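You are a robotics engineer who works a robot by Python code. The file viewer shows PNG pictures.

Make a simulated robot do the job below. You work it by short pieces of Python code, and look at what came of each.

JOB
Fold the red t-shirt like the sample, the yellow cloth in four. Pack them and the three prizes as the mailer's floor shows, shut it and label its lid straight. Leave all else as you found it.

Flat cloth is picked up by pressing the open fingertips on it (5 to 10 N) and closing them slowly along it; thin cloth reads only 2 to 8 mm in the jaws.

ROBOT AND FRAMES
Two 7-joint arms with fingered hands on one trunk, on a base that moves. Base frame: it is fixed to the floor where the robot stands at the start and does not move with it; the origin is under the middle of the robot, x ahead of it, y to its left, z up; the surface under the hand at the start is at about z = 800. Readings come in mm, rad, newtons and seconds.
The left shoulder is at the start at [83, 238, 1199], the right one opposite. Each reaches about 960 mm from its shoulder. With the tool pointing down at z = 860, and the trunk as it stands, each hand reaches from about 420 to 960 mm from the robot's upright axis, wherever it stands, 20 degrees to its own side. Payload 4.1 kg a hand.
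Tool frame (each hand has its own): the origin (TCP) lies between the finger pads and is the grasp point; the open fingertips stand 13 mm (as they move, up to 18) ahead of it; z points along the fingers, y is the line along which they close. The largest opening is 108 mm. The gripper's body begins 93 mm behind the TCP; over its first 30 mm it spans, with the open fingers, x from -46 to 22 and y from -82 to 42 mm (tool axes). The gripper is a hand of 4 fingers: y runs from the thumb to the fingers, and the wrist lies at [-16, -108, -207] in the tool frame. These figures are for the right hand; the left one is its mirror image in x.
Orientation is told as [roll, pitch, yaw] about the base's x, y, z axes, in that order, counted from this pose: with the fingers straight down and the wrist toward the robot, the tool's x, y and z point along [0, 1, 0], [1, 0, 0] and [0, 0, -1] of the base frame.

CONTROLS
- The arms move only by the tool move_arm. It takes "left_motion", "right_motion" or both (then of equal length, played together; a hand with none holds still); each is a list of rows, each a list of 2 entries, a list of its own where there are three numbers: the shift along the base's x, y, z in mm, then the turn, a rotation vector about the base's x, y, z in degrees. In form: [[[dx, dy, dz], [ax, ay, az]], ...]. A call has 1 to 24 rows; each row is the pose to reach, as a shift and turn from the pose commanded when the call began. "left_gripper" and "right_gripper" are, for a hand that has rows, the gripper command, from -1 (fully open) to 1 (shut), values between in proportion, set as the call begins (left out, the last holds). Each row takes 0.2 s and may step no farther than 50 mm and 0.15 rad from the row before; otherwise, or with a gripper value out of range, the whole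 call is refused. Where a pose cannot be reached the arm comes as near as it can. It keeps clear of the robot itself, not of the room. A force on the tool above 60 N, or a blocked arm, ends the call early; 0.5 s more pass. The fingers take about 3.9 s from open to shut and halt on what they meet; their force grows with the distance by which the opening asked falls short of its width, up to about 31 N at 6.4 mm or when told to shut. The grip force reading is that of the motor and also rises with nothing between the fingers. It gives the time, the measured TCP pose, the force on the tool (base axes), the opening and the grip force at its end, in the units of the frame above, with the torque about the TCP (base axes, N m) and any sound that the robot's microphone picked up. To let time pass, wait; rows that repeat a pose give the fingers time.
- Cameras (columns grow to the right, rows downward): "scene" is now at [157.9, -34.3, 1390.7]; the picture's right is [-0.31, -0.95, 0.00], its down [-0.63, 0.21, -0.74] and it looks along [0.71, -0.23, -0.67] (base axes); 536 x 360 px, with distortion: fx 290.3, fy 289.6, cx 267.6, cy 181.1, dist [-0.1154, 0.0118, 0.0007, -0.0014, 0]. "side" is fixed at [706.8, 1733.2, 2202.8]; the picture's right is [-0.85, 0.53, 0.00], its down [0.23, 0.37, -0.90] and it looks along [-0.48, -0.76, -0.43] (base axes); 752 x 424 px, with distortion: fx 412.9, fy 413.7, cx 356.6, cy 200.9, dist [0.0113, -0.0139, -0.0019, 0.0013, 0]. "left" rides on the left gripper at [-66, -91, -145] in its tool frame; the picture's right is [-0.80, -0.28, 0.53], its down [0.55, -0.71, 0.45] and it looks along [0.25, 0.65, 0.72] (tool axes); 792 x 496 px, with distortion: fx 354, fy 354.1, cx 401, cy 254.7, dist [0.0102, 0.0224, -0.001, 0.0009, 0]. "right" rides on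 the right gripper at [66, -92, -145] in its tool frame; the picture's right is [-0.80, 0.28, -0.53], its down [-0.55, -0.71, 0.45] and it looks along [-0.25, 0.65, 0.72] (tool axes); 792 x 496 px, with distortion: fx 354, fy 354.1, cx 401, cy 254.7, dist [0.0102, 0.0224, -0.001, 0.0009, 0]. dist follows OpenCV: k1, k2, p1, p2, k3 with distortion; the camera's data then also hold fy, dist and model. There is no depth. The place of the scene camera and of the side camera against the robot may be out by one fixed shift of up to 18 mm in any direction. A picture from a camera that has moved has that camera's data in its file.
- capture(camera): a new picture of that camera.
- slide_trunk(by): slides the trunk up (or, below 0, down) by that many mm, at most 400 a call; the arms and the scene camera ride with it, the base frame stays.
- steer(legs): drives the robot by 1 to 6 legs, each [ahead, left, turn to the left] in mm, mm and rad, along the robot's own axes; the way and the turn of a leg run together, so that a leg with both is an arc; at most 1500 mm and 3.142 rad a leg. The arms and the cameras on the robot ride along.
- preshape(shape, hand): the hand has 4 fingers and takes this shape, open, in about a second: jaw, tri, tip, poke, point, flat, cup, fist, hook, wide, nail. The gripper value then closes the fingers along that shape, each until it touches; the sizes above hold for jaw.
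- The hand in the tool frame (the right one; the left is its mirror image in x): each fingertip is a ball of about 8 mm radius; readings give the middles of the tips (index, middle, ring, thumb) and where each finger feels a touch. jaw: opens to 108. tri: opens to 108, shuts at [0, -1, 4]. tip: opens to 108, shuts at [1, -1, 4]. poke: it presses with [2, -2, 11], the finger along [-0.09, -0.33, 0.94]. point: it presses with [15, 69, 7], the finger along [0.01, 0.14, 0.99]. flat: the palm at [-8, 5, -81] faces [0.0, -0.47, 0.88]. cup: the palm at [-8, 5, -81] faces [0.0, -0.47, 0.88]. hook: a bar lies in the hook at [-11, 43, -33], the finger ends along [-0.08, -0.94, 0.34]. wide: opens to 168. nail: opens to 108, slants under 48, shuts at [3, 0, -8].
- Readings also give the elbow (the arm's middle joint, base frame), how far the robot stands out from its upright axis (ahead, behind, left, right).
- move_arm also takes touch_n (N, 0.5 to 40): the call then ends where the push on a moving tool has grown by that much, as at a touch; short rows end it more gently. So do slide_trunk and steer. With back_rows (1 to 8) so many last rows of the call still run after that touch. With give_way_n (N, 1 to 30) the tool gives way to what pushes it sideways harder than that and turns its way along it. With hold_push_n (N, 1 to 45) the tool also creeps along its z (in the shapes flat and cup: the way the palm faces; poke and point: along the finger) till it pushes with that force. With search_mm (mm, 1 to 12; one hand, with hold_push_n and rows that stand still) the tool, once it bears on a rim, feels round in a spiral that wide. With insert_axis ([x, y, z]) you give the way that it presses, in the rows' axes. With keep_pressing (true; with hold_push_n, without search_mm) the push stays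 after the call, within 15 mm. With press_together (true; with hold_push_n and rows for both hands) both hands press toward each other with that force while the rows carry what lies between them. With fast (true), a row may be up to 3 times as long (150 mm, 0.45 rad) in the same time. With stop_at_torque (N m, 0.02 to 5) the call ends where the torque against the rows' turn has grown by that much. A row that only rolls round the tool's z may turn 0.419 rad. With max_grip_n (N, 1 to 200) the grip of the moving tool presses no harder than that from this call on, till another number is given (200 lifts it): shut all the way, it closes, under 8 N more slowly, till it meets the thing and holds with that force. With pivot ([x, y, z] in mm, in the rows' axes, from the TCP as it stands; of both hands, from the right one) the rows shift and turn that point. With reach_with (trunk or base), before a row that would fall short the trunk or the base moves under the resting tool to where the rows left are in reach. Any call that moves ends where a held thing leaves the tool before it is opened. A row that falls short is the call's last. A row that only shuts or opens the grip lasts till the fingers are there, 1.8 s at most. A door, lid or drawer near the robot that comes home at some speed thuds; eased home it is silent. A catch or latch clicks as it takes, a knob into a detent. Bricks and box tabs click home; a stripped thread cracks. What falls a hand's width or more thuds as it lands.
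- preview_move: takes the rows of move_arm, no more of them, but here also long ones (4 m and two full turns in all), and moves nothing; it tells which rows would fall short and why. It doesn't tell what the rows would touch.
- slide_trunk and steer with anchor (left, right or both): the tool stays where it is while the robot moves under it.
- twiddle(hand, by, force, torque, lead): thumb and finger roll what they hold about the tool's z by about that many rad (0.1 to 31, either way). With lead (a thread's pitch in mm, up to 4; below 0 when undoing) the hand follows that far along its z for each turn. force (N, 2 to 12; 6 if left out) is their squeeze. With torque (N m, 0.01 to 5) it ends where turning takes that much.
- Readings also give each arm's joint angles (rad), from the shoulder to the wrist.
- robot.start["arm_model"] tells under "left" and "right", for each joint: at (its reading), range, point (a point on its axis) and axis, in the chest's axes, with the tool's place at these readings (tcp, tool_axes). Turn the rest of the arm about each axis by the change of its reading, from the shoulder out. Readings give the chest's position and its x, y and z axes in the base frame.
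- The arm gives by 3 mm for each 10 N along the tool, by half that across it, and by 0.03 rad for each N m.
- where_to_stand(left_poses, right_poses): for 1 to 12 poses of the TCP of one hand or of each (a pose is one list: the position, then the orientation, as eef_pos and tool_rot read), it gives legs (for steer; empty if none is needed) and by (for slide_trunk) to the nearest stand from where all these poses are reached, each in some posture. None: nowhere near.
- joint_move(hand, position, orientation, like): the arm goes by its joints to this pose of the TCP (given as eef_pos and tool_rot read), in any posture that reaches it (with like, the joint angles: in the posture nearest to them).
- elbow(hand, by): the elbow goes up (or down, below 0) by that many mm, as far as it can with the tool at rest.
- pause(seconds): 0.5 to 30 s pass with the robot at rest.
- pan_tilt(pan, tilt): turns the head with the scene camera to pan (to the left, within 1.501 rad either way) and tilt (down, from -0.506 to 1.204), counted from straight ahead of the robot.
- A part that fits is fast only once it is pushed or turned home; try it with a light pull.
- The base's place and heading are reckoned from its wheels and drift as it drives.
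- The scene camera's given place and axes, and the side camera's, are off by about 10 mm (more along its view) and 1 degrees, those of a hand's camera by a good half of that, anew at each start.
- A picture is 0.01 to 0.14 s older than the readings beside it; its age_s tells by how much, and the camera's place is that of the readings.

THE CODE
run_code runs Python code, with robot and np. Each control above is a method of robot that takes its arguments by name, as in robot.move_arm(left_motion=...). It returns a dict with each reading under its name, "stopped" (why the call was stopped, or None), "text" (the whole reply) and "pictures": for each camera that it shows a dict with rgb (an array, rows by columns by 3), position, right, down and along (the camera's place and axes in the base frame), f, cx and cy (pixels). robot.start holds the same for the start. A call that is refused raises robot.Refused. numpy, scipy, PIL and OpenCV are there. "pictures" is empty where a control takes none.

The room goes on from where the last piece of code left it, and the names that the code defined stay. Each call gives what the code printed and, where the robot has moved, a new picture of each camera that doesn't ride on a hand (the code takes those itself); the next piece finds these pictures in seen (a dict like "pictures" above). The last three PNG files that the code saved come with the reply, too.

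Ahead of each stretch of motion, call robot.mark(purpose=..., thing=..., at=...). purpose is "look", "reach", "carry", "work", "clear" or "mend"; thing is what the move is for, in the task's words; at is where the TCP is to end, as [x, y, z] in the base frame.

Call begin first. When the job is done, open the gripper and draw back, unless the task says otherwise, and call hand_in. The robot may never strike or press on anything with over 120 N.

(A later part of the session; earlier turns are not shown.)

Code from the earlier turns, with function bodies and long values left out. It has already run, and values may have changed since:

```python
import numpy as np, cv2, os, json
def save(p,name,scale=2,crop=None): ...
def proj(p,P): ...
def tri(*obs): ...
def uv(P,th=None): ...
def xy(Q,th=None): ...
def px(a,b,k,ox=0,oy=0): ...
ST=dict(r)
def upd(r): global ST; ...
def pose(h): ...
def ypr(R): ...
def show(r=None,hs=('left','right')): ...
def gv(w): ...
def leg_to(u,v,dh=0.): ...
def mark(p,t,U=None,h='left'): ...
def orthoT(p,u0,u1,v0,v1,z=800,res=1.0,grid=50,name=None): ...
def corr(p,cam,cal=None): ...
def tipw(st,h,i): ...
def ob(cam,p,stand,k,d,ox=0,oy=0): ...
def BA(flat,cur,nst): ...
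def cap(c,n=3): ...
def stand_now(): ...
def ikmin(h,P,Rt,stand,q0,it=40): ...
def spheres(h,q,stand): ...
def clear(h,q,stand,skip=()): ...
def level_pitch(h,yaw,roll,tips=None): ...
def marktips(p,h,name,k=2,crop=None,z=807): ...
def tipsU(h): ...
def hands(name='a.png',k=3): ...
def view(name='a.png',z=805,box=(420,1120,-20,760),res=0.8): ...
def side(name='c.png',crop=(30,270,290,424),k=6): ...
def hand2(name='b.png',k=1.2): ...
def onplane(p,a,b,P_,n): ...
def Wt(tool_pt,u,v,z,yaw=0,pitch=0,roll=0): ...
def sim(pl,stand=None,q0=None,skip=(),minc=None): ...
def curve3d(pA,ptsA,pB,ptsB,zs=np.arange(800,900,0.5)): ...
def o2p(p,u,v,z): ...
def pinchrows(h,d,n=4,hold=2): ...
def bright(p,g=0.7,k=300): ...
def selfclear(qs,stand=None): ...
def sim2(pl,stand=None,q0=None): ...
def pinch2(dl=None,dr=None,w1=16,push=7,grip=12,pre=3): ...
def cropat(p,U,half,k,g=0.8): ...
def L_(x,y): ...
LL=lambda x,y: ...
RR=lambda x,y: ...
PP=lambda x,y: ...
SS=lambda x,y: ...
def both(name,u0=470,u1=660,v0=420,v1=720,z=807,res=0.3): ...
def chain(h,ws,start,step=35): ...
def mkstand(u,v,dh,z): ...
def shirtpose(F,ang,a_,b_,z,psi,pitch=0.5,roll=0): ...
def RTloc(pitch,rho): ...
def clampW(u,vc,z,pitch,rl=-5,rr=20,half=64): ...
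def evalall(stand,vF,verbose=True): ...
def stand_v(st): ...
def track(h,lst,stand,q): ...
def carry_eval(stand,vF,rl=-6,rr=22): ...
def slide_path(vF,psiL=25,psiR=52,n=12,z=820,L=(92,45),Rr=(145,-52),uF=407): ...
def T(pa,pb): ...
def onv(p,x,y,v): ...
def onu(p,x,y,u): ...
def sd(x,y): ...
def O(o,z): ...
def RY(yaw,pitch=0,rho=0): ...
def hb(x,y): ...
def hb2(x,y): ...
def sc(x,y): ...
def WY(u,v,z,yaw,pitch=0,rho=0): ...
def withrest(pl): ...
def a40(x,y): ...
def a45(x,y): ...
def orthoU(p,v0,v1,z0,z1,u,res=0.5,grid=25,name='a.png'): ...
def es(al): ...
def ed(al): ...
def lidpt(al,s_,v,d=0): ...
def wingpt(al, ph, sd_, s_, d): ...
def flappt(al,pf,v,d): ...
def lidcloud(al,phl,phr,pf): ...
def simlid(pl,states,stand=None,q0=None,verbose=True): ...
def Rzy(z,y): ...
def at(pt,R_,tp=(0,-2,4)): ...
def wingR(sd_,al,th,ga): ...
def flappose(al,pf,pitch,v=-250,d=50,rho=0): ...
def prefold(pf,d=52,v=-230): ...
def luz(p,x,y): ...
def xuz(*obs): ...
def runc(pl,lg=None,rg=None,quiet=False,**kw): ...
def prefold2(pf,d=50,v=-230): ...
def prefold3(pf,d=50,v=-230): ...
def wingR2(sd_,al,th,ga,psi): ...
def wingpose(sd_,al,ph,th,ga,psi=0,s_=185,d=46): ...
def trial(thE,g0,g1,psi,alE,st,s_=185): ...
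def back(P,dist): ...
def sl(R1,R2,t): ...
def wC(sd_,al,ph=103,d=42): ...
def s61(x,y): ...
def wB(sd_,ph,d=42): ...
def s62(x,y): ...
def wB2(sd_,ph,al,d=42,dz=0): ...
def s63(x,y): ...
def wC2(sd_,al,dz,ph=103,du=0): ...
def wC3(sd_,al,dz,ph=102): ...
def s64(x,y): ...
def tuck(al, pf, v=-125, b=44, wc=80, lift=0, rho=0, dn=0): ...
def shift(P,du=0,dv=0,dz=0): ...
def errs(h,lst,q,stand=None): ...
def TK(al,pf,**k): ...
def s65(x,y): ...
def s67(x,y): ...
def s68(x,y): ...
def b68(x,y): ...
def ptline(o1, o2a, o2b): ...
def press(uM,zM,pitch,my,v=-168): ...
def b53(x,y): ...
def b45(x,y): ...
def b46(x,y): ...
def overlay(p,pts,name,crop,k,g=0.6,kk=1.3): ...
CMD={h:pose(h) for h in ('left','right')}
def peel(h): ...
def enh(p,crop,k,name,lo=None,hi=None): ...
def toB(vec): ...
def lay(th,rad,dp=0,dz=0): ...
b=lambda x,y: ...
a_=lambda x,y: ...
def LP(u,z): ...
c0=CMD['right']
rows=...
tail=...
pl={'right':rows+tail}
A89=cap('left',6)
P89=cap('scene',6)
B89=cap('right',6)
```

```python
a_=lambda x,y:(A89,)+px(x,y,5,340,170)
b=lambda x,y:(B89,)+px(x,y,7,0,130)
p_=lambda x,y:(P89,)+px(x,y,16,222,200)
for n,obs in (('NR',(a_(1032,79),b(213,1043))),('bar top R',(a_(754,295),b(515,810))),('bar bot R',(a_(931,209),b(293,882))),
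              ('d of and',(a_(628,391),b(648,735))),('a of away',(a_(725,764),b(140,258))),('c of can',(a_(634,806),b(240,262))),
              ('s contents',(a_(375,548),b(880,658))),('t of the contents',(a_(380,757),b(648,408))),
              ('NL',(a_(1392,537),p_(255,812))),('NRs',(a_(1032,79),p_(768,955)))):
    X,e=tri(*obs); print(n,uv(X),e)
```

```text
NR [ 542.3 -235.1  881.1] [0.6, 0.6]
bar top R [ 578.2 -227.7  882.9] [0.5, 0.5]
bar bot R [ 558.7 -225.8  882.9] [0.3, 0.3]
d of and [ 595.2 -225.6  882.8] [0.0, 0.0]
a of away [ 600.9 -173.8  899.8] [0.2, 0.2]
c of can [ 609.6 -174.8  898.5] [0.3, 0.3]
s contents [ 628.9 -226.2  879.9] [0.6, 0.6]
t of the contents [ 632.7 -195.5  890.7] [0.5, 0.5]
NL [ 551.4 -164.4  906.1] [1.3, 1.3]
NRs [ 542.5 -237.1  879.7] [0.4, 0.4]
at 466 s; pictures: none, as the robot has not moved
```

```python
mark('mend','label')
r=upd(robot.move_arm(left_motion=[[[0,0,0],[0,0,a]] for a in (1.2,3.2,5.4,7.2,8.0)],hold_push_n=7,keep_pressing=True))
show(r,('left',)); print(tipsU('left'),ST['left_fingertips'],ST['left_torque'])
A90=cap('left',5); B90=cap('right',5)
orthoT(A90,520,720,-290,-120,881,0.18,25,'a.png')
enh(B90,(0,130,200,300),7,'b.png',15,150)
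```

```text
t 467.3 stopped: None | base [  22. -202.] -0.002 chest z 1276.1
  left uvz [ 643.5 -203.1  893. ] ypr [-80.6  -0.1  -2.7] F [-0.4  0.8  7.2] w 29.8 g 0.0 elb [ 482.  134. 1286.] q [1.5, 0.63, -2.06, 1.36, -0.35, 0.4, 1.83]
    left_still pressing with : 7
    left_touch : [None, [14.5, 20.5, 13.2], None, [-0.9, -23.8, 12.5]]
    left joints allow a turn about the tool's z of : [1.571, -3.491]
[[637.8, -226.9, 890.4], [656.4, -224.1, 888.5], [674.9, -221.0, 889.5], [640.5, -179.9, 889.6]] [[-9.4, 22.6, 3.0], [9.4, 22.9, 4.0], [28.1, 22.8, 2.1], [0.9, -23.3, 3.4]] [-0.29, -0.07, 0.0]
at 467 s; pictures: scene, side, a.png, b.png
```

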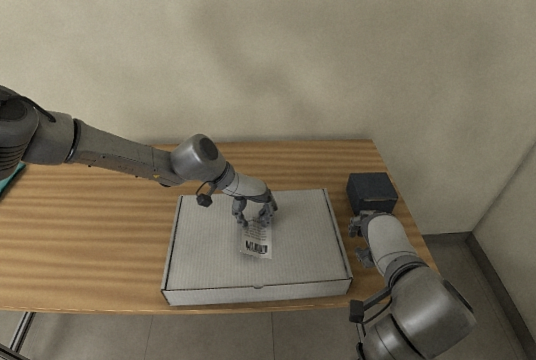

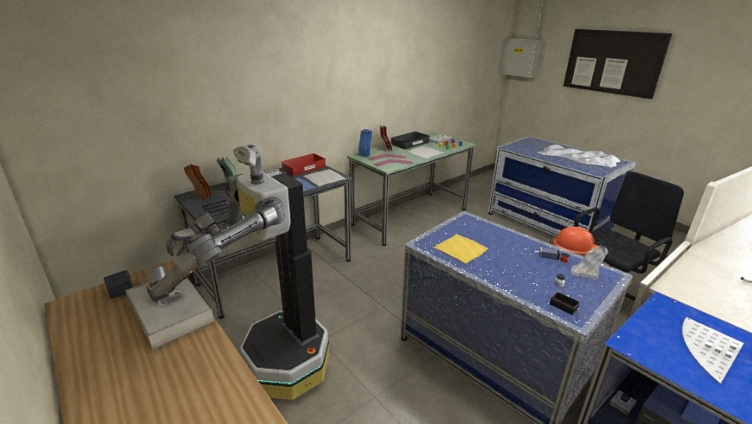

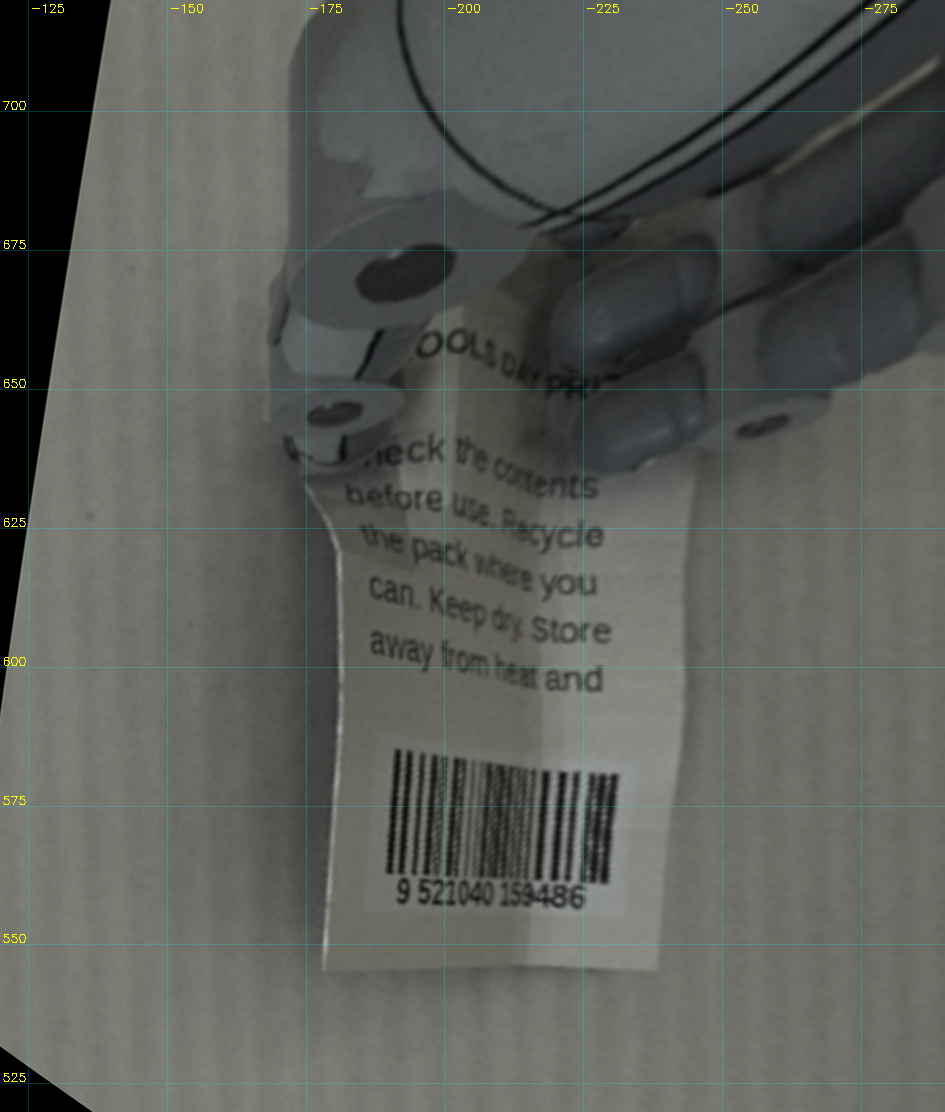

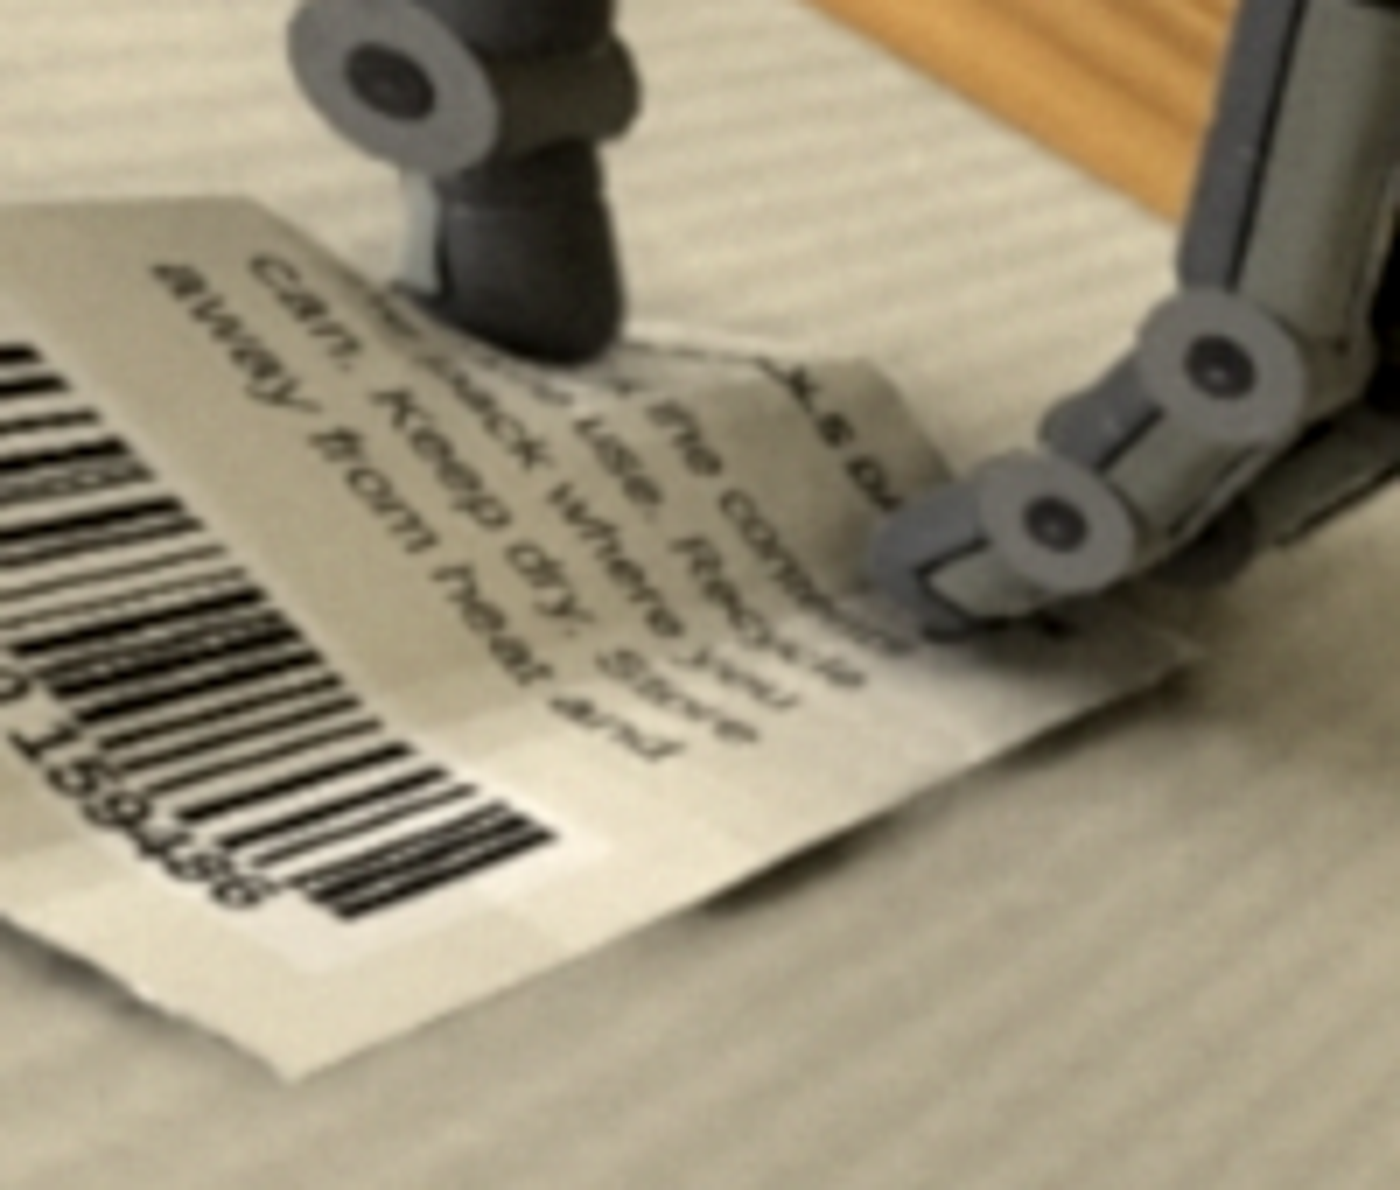

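```python
mark('mend','label',[643.5,-195,893])
r=upd(robot.move_arm(left_motion=[[[float(a) for a in toB([0,dv,0])],[0,0,0]] for dv in (1.2,3.2,5.5,7.5,8.5)],hold_push_n=5,keep_pressing=True))
show(r,('left',)); print(tipsU('left'),ST['left_fingertips'],ST['left_torque'])
A91=cap('left',5); B91=cap('right',5); P91=cap('scene',4)
orthoT(A91,520,720,-290,-120,881,0.18,25,'a.png')
enh(B91,(0,130,200,300),7,'b.png',15,150)
orthoT(P91,430,860,-660,60,884,0.6,50,'c.png')
```

```text
t 468.6 stopped: None | base [  22. -202.] -0.002 chest z 1276.1
  left uvz [ 643.5 -194.5  892.6] ypr [-80.6  -0.   -2.7] F [ 1.2 -1.6  5.1] w 31.2 g 0.1 elb [ 479.  141. 1286.] q [1.5, 0.65, -2.06, 1.37, -0.35, 0.4, 1.82]
    left_still pressing with : 5
    left_touch : [None, [13.6, 18.7, 11.9], None, None]
    left joints allow a turn about the tool's z of : [1.571, -3.491]
[[637.8, -218.4, 890.0], [657.4, -213.5, 888.3], [674.8, -212.4, 889.2], [640.2, -170.7, 889.3]] [[-9.4, 22.6, 3.0], [10.8, 21.0, 3.8], [28.1, 22.8, 2.1], [0.8, -24.0, 3.3]] [0.07, -0.02, -0.13]
at 469 s; pictures: scene, side, a.png, b.png, c.png
```

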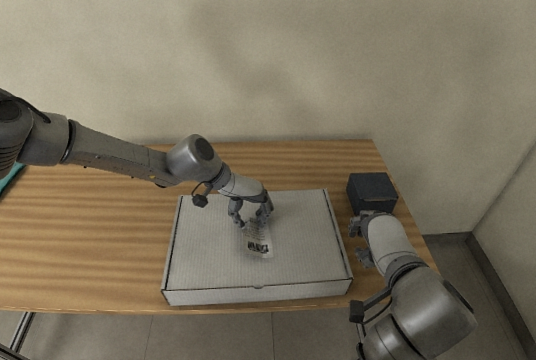

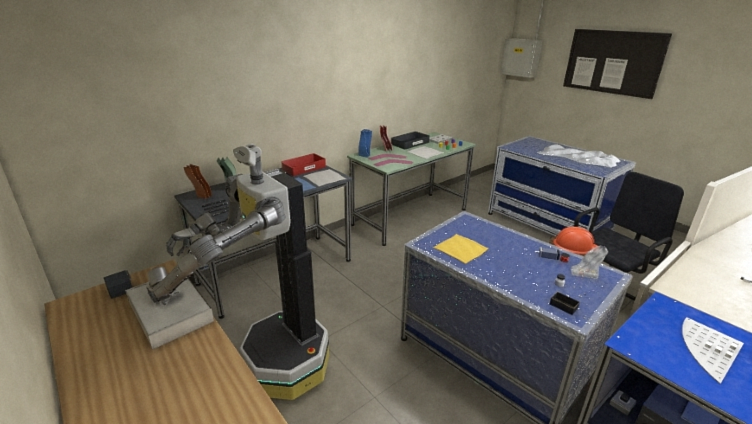

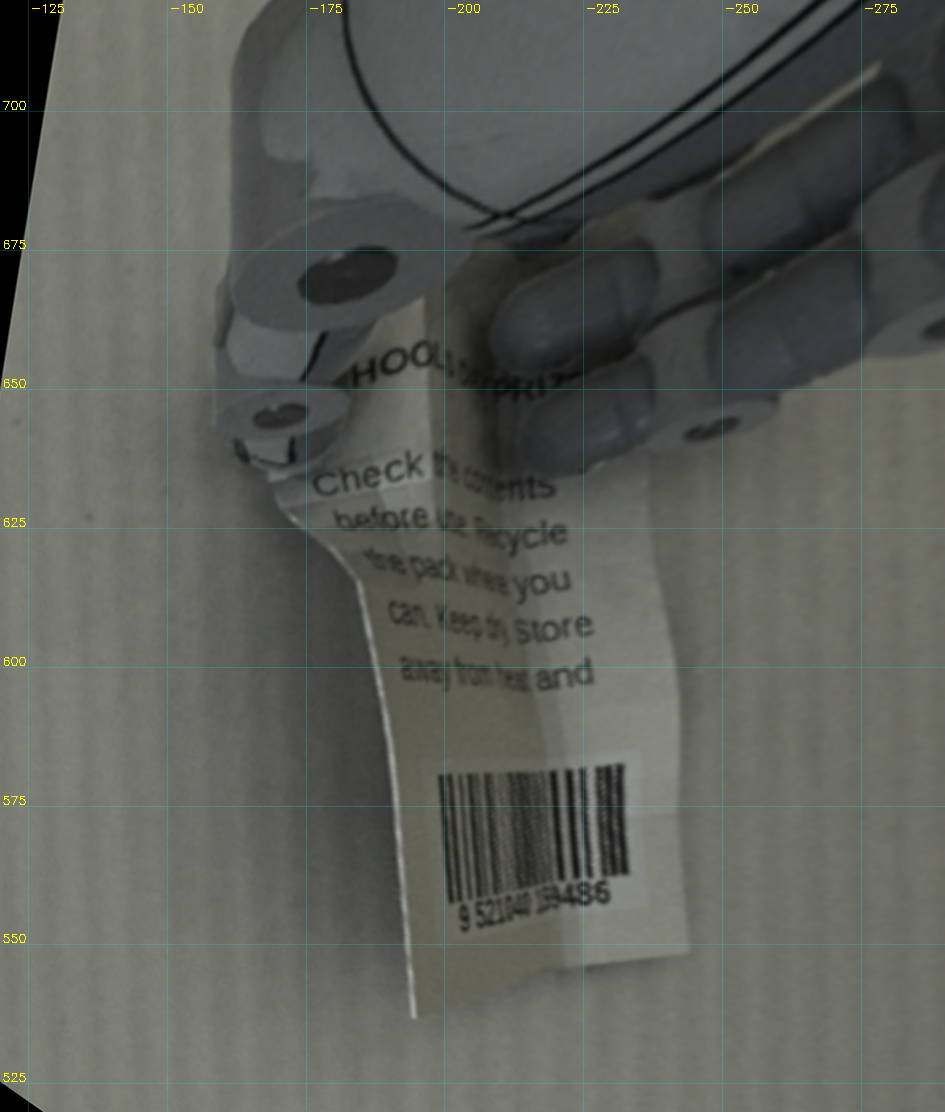

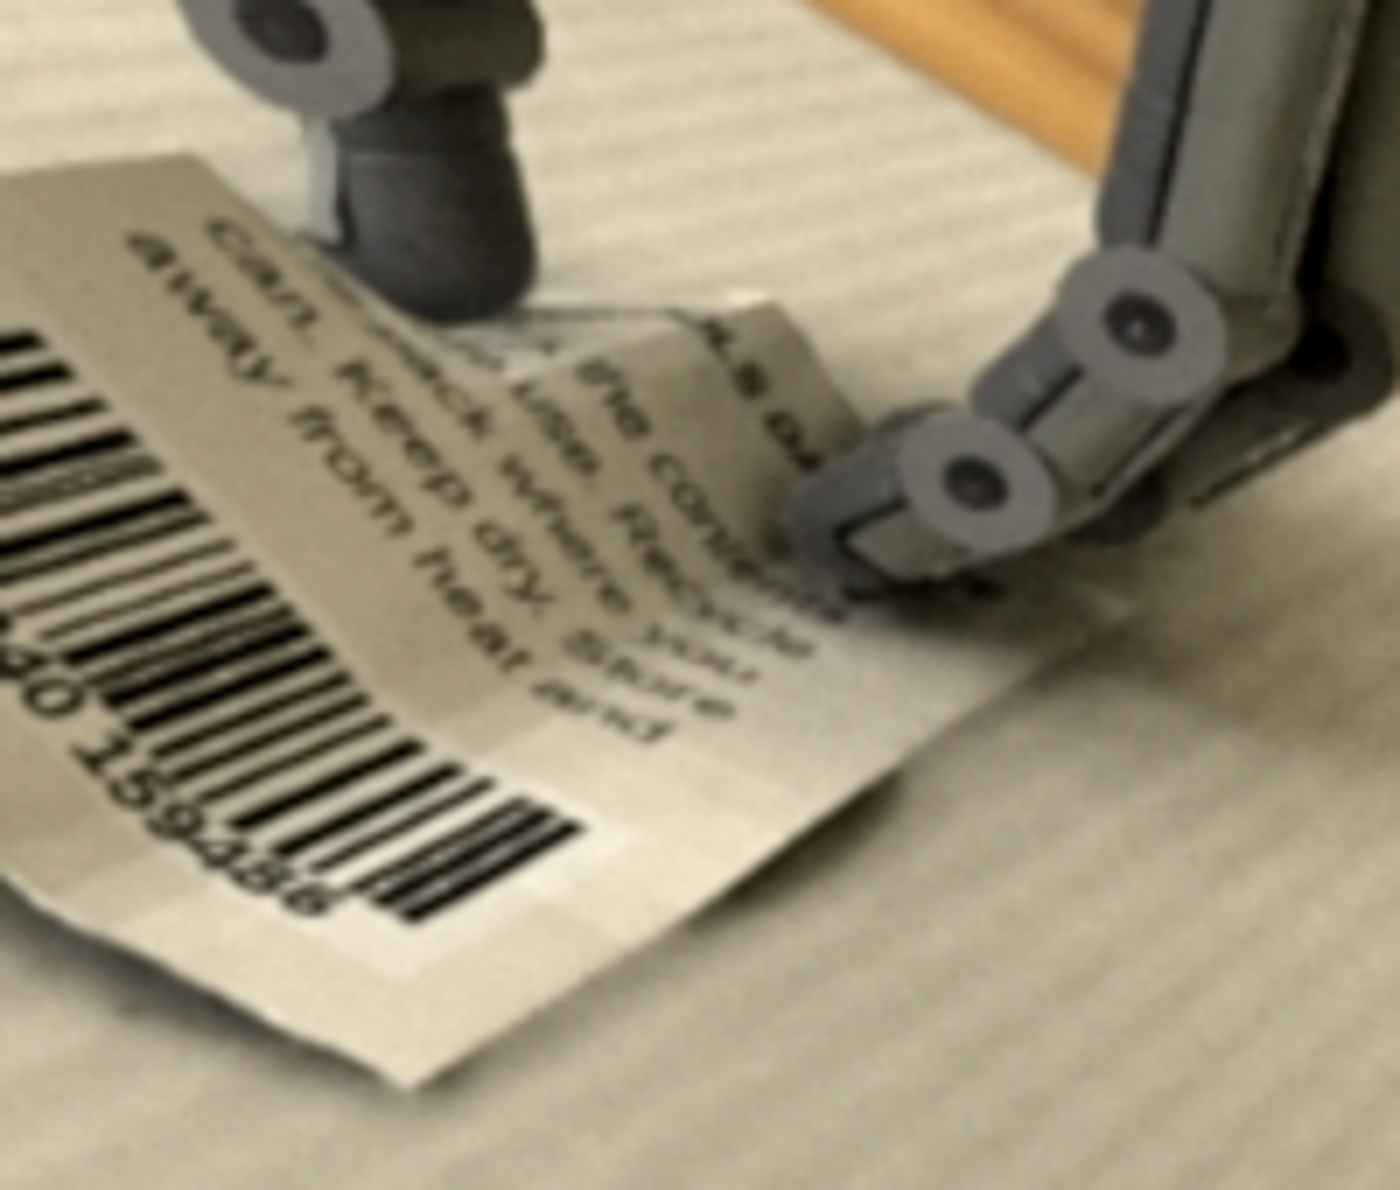

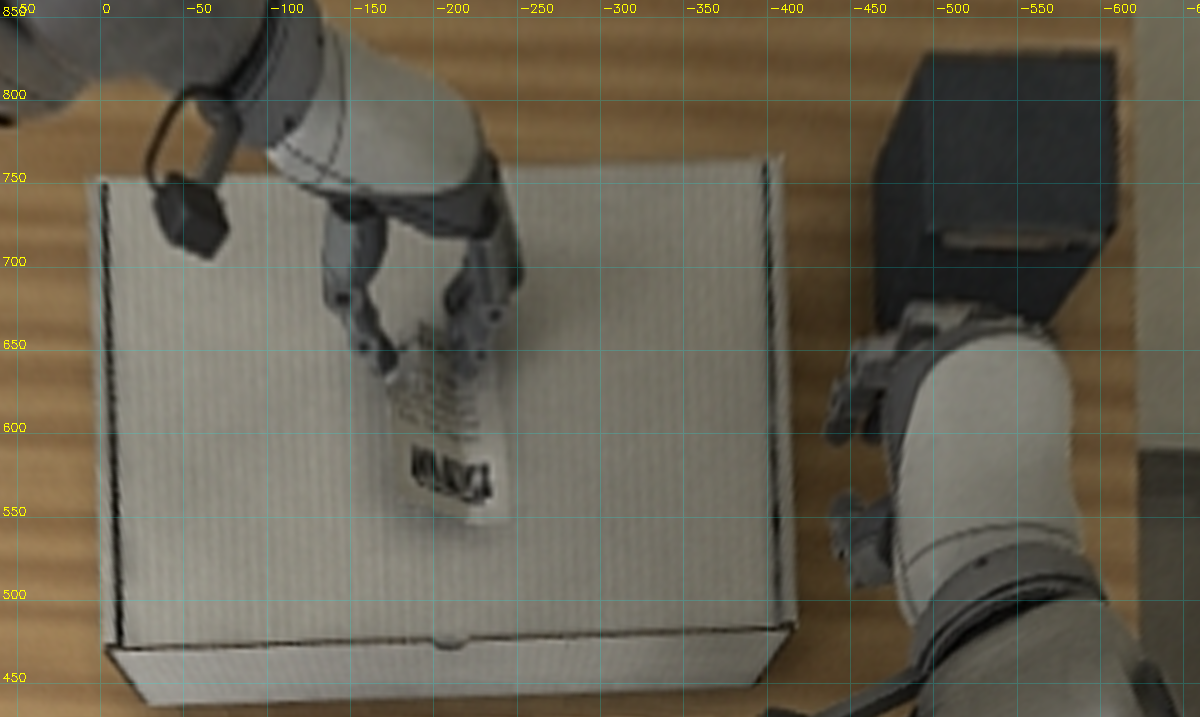

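```python
enh(A91,(350,190,600,420),5,'a.png',15,140)
enh(B91,(20,140,130,230),12,'b.png',15,150)
enh(P91,(222,200,287,272),16,'c.png',20,175)
```

```text
at 469 s; pictures: a.png, b.png, c.png
```

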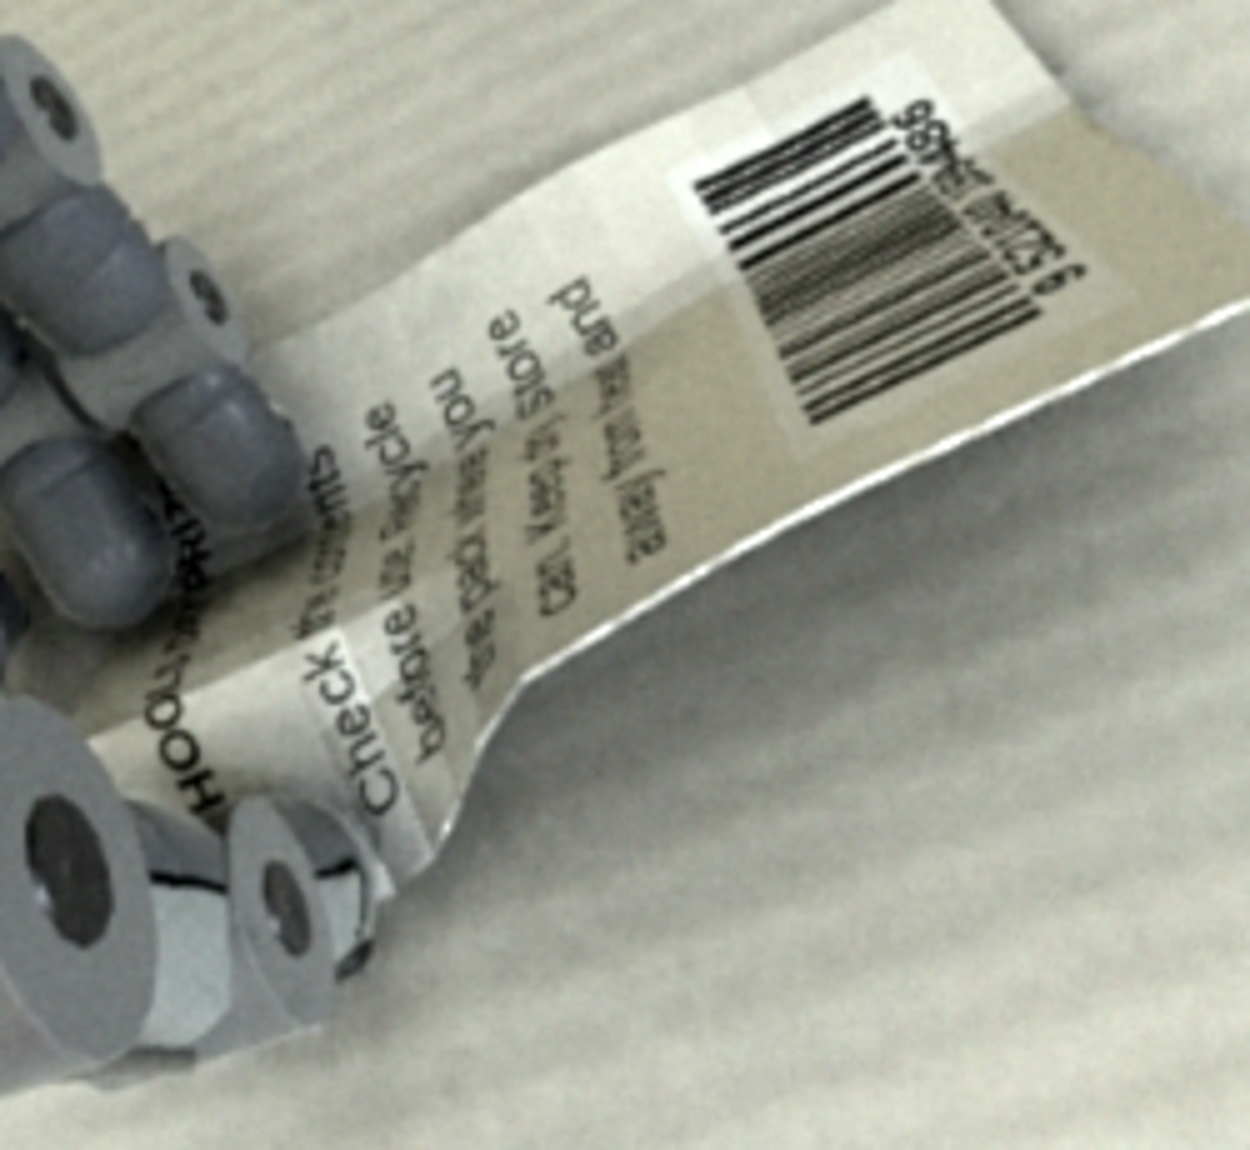

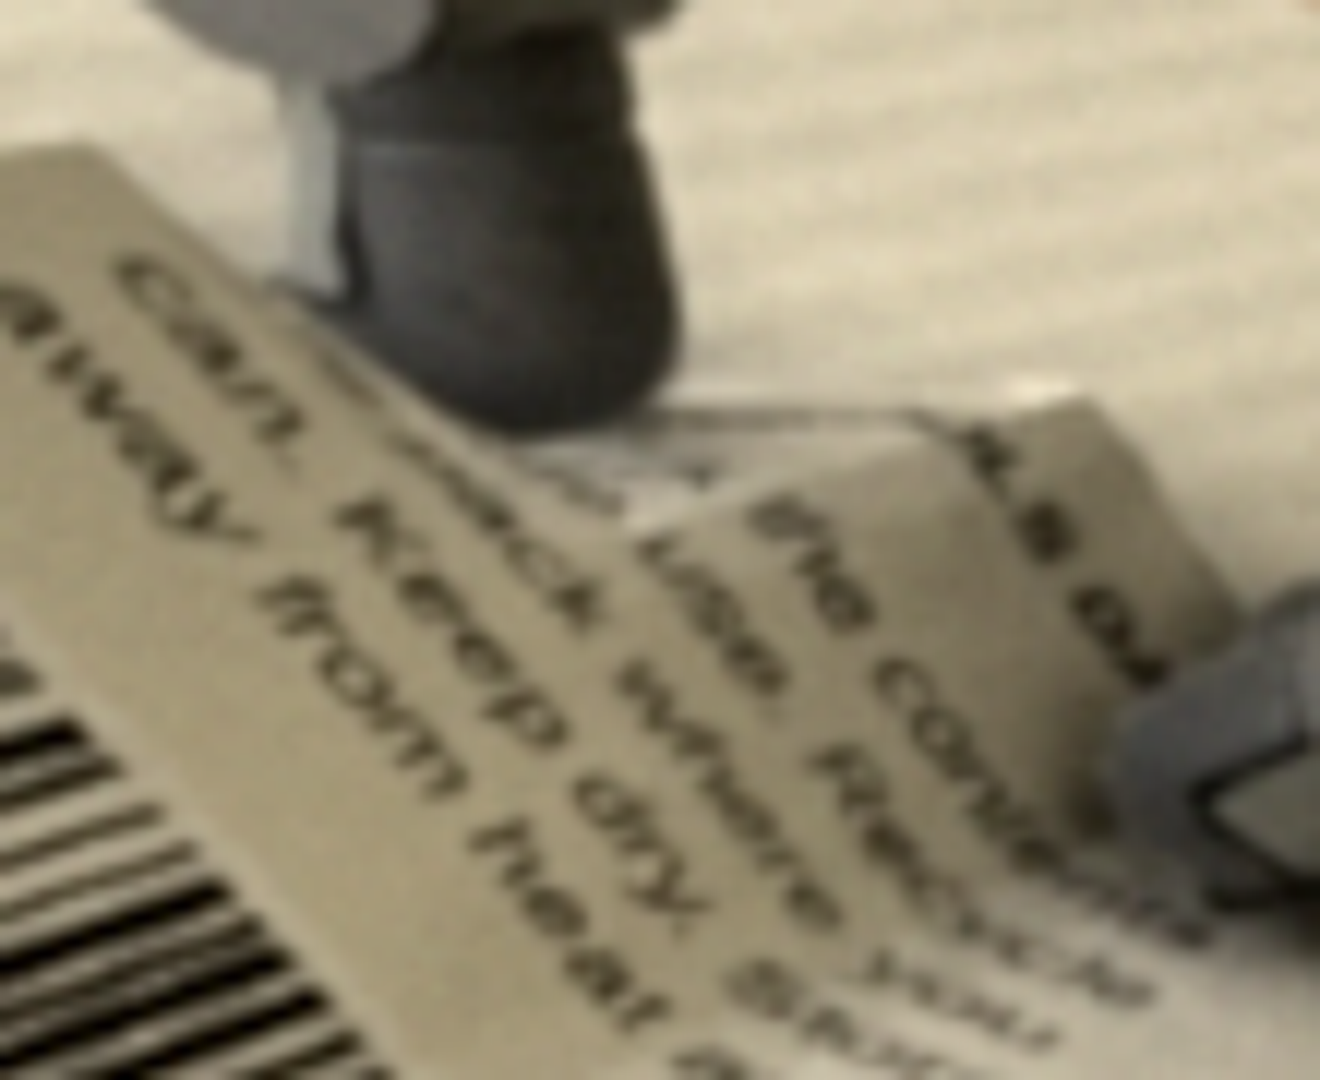

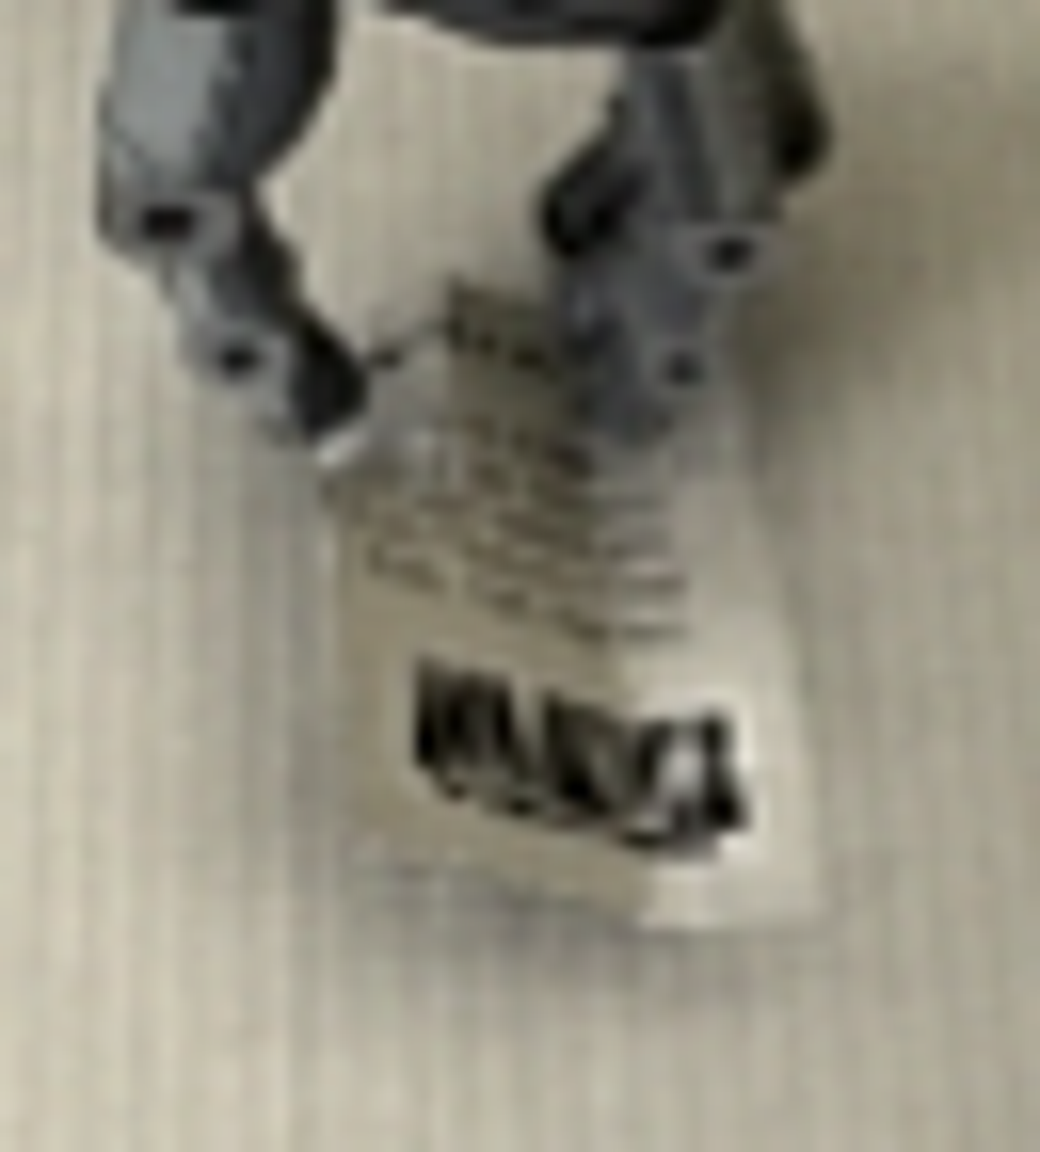

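```python
CMD['left']=pose('left'); c0=CMD['left']
mark('mend','label',[638,-196,915])
rows=[shift(c0,0,0,2),shift(c0,0,0,5),shift(c0,-1,0,11),shift(c0,-3,-1,18),shift(c0,-5,-1.5,22)]
r=runc({'left':rows})
print(tipsU('left'))
A92=cap('left',5); B92=cap('right',5); P92=cap('scene',4)
orthoT(A92,520,720,-290,-120,880,0.18,25,'a.png')
enh(B92,(0,130,200,300),7,'b.png',15,150)
```

```text
t 469.8 stopped: None | base [  22. -202.] -0.002 chest z 1276.1
  left uvz [ 639.2 -194.4  913.9] ypr [-80.6  -0.2  -2.7] F [ 1.1  2.3 -0.4] w 31.4 g 0.1 elb [ 479.  144. 1306.] q [1.54, 0.67, -2.08, 1.42, -0.35, 0.39, 1.85]
    left joints allow a turn about the tool's z of : [6.283, -2.094]
[[633.5, -218.2, 911.3], [652.9, -214.0, 909.5], [670.5, -212.3, 910.4], [635.9, -170.6, 910.6]]
at 470 s; pictures: scene, side, a.png, b.png
```

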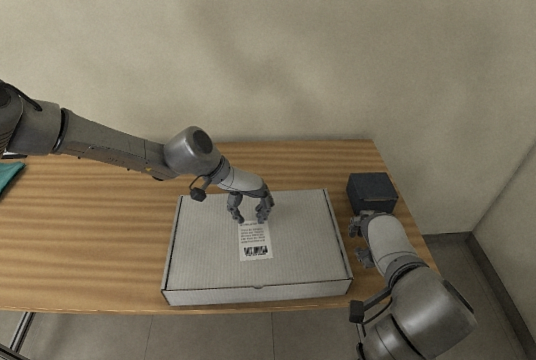

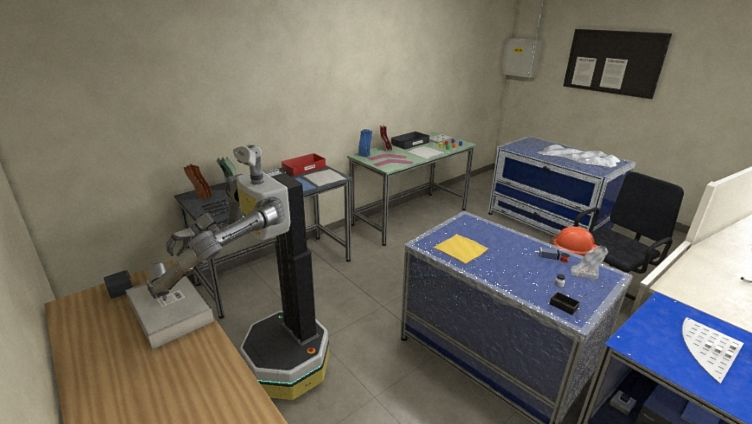

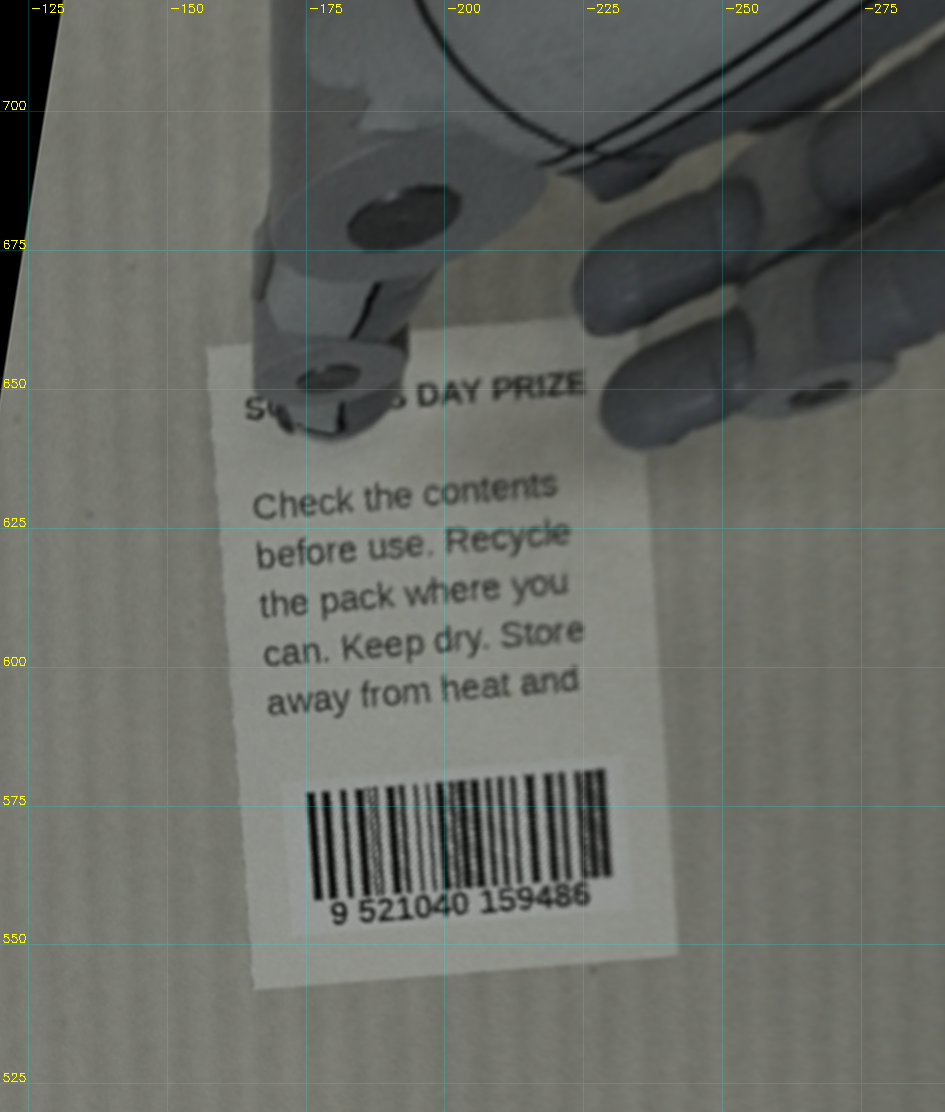

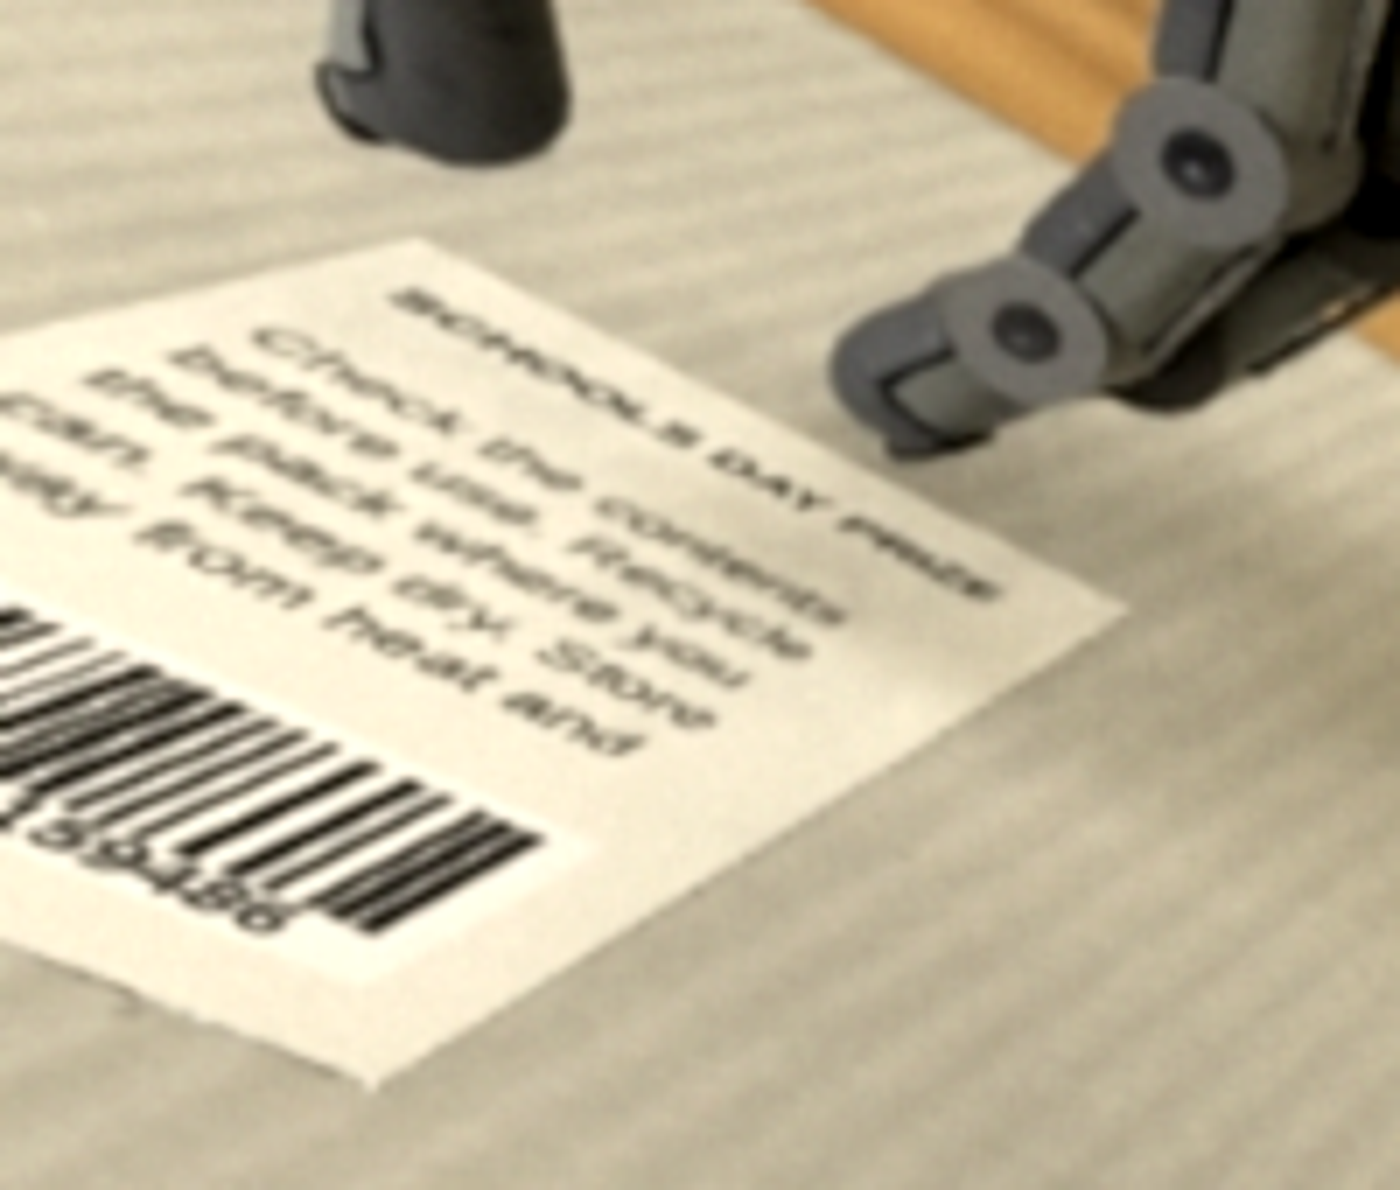

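```python
from scipy.ndimage import map_coordinates, gaussian_filter
def edgefit(p,U0,U1,z,half=5,n=25,sign=0):
    g=gaussian_filter(p['rgb'].astype(float).mean(2),0.6); U0=np.array(U0,float);U1=np.array(U1,float)
    t=(U1-U0)/np.linalg.norm(U1-U0); nn=np.array([-t[1],t[0]]); pts=[]; ss=np.arange(-half,half+0.01,0.1)
    for f in np.linspace(0,1,n):
        c=U0+(U1-U0)*f; zz=z(c) if callable(z) else z
        P=np.array([xy([*(c+nn*k),zz]) for k in ss]); q=proj(p,P)
        v=map_coordinates(g,[q[:,1],q[:,0]],order=3,mode='nearest'); dv=np.gradient(v)
        i=np.argmax(np.abs(dv) if sign==0 else dv*sign); pts.append(c+nn*ss[i])
    pts=np.array(pts); keep=np.ones(len(pts),bool)
    for _ in range(3):
        m=pts[keep].mean(0); dd=np.linalg.svd(pts[keep]-m)[2][0]; res=(pts-m)@np.array([-dd[1],dd[0]]); keep=np.abs(res)<max(0.25,2*res[keep].std())
    a=(np.degrees(np.arctan2(dd[1],dd[0]))+45)%90-45
    return round(a,2),m.round(1).tolist(),round(res[keep].std(),2),int(keep.sum())
zl=lambda c:878+(c[0]-480)/280*6
print('label L',edgefit(A92,(655,-157.5),(545,-165.5),zl,3))
print('label R',edgefit(A92,(635,-236.5),(551,-242),zl,3))
print('label N',edgefit(A92,(542.5,-168),(548,-239),zl,3))
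print('B label R',edgefit(B92,(655,-235),(551,-242),zl,5),'far',edgefit(B92,(658,-160),(663,-230),zl,5))
print('B lid back',edgefit(B92,(760,-120),(767,-390),884,8))
print('scene label L',edgefit(P92,(635,-159),(545,-165.5),zl,6),'R',edgefit(P92,(635,-236.5),(551,-242),zl,6),'N',edgefit(P92,(542.5,-168),(548,-239),zl,6))
print('scene back',edgefit(P92,(759,-260),(764,-390),884,8))
orthoT(A92,450,800,-440,-100,881,0.35,25,'a.png')
```

```text
label L (np.float64(4.71), [600.0, -161.1], np.float64(0.12), 25)
label R (np.float64(4.73), [593.0, -238.8], np.float64(0.07), 25)
label N (np.float64(4.6), [544.8, -203.5], np.float64(0.05), 25)
B label R (np.float64(4.17), [603.0, -238.6], np.float64(0.07), 25) far (np.float64(4.06), [656.0, -194.5], np.float64(0.26), 20)
B lid back (np.float64(1.5), [755.6, -259.5], np.float64(0.02), 20)
scene label L (np.float64(4.39), [590.2, -164.7], np.float64(0.32), 25) R (np.float64(4.65), [595.0, -240.9], np.float64(0.19), 22) N (np.float64(4.51), [545.0, -203.5], np.float64(0.64), 25)
scene back (np.float64(1.65), [761.4, -322.3], np.float64(0.46), 24)
at 470 s; pictures: a.png
```

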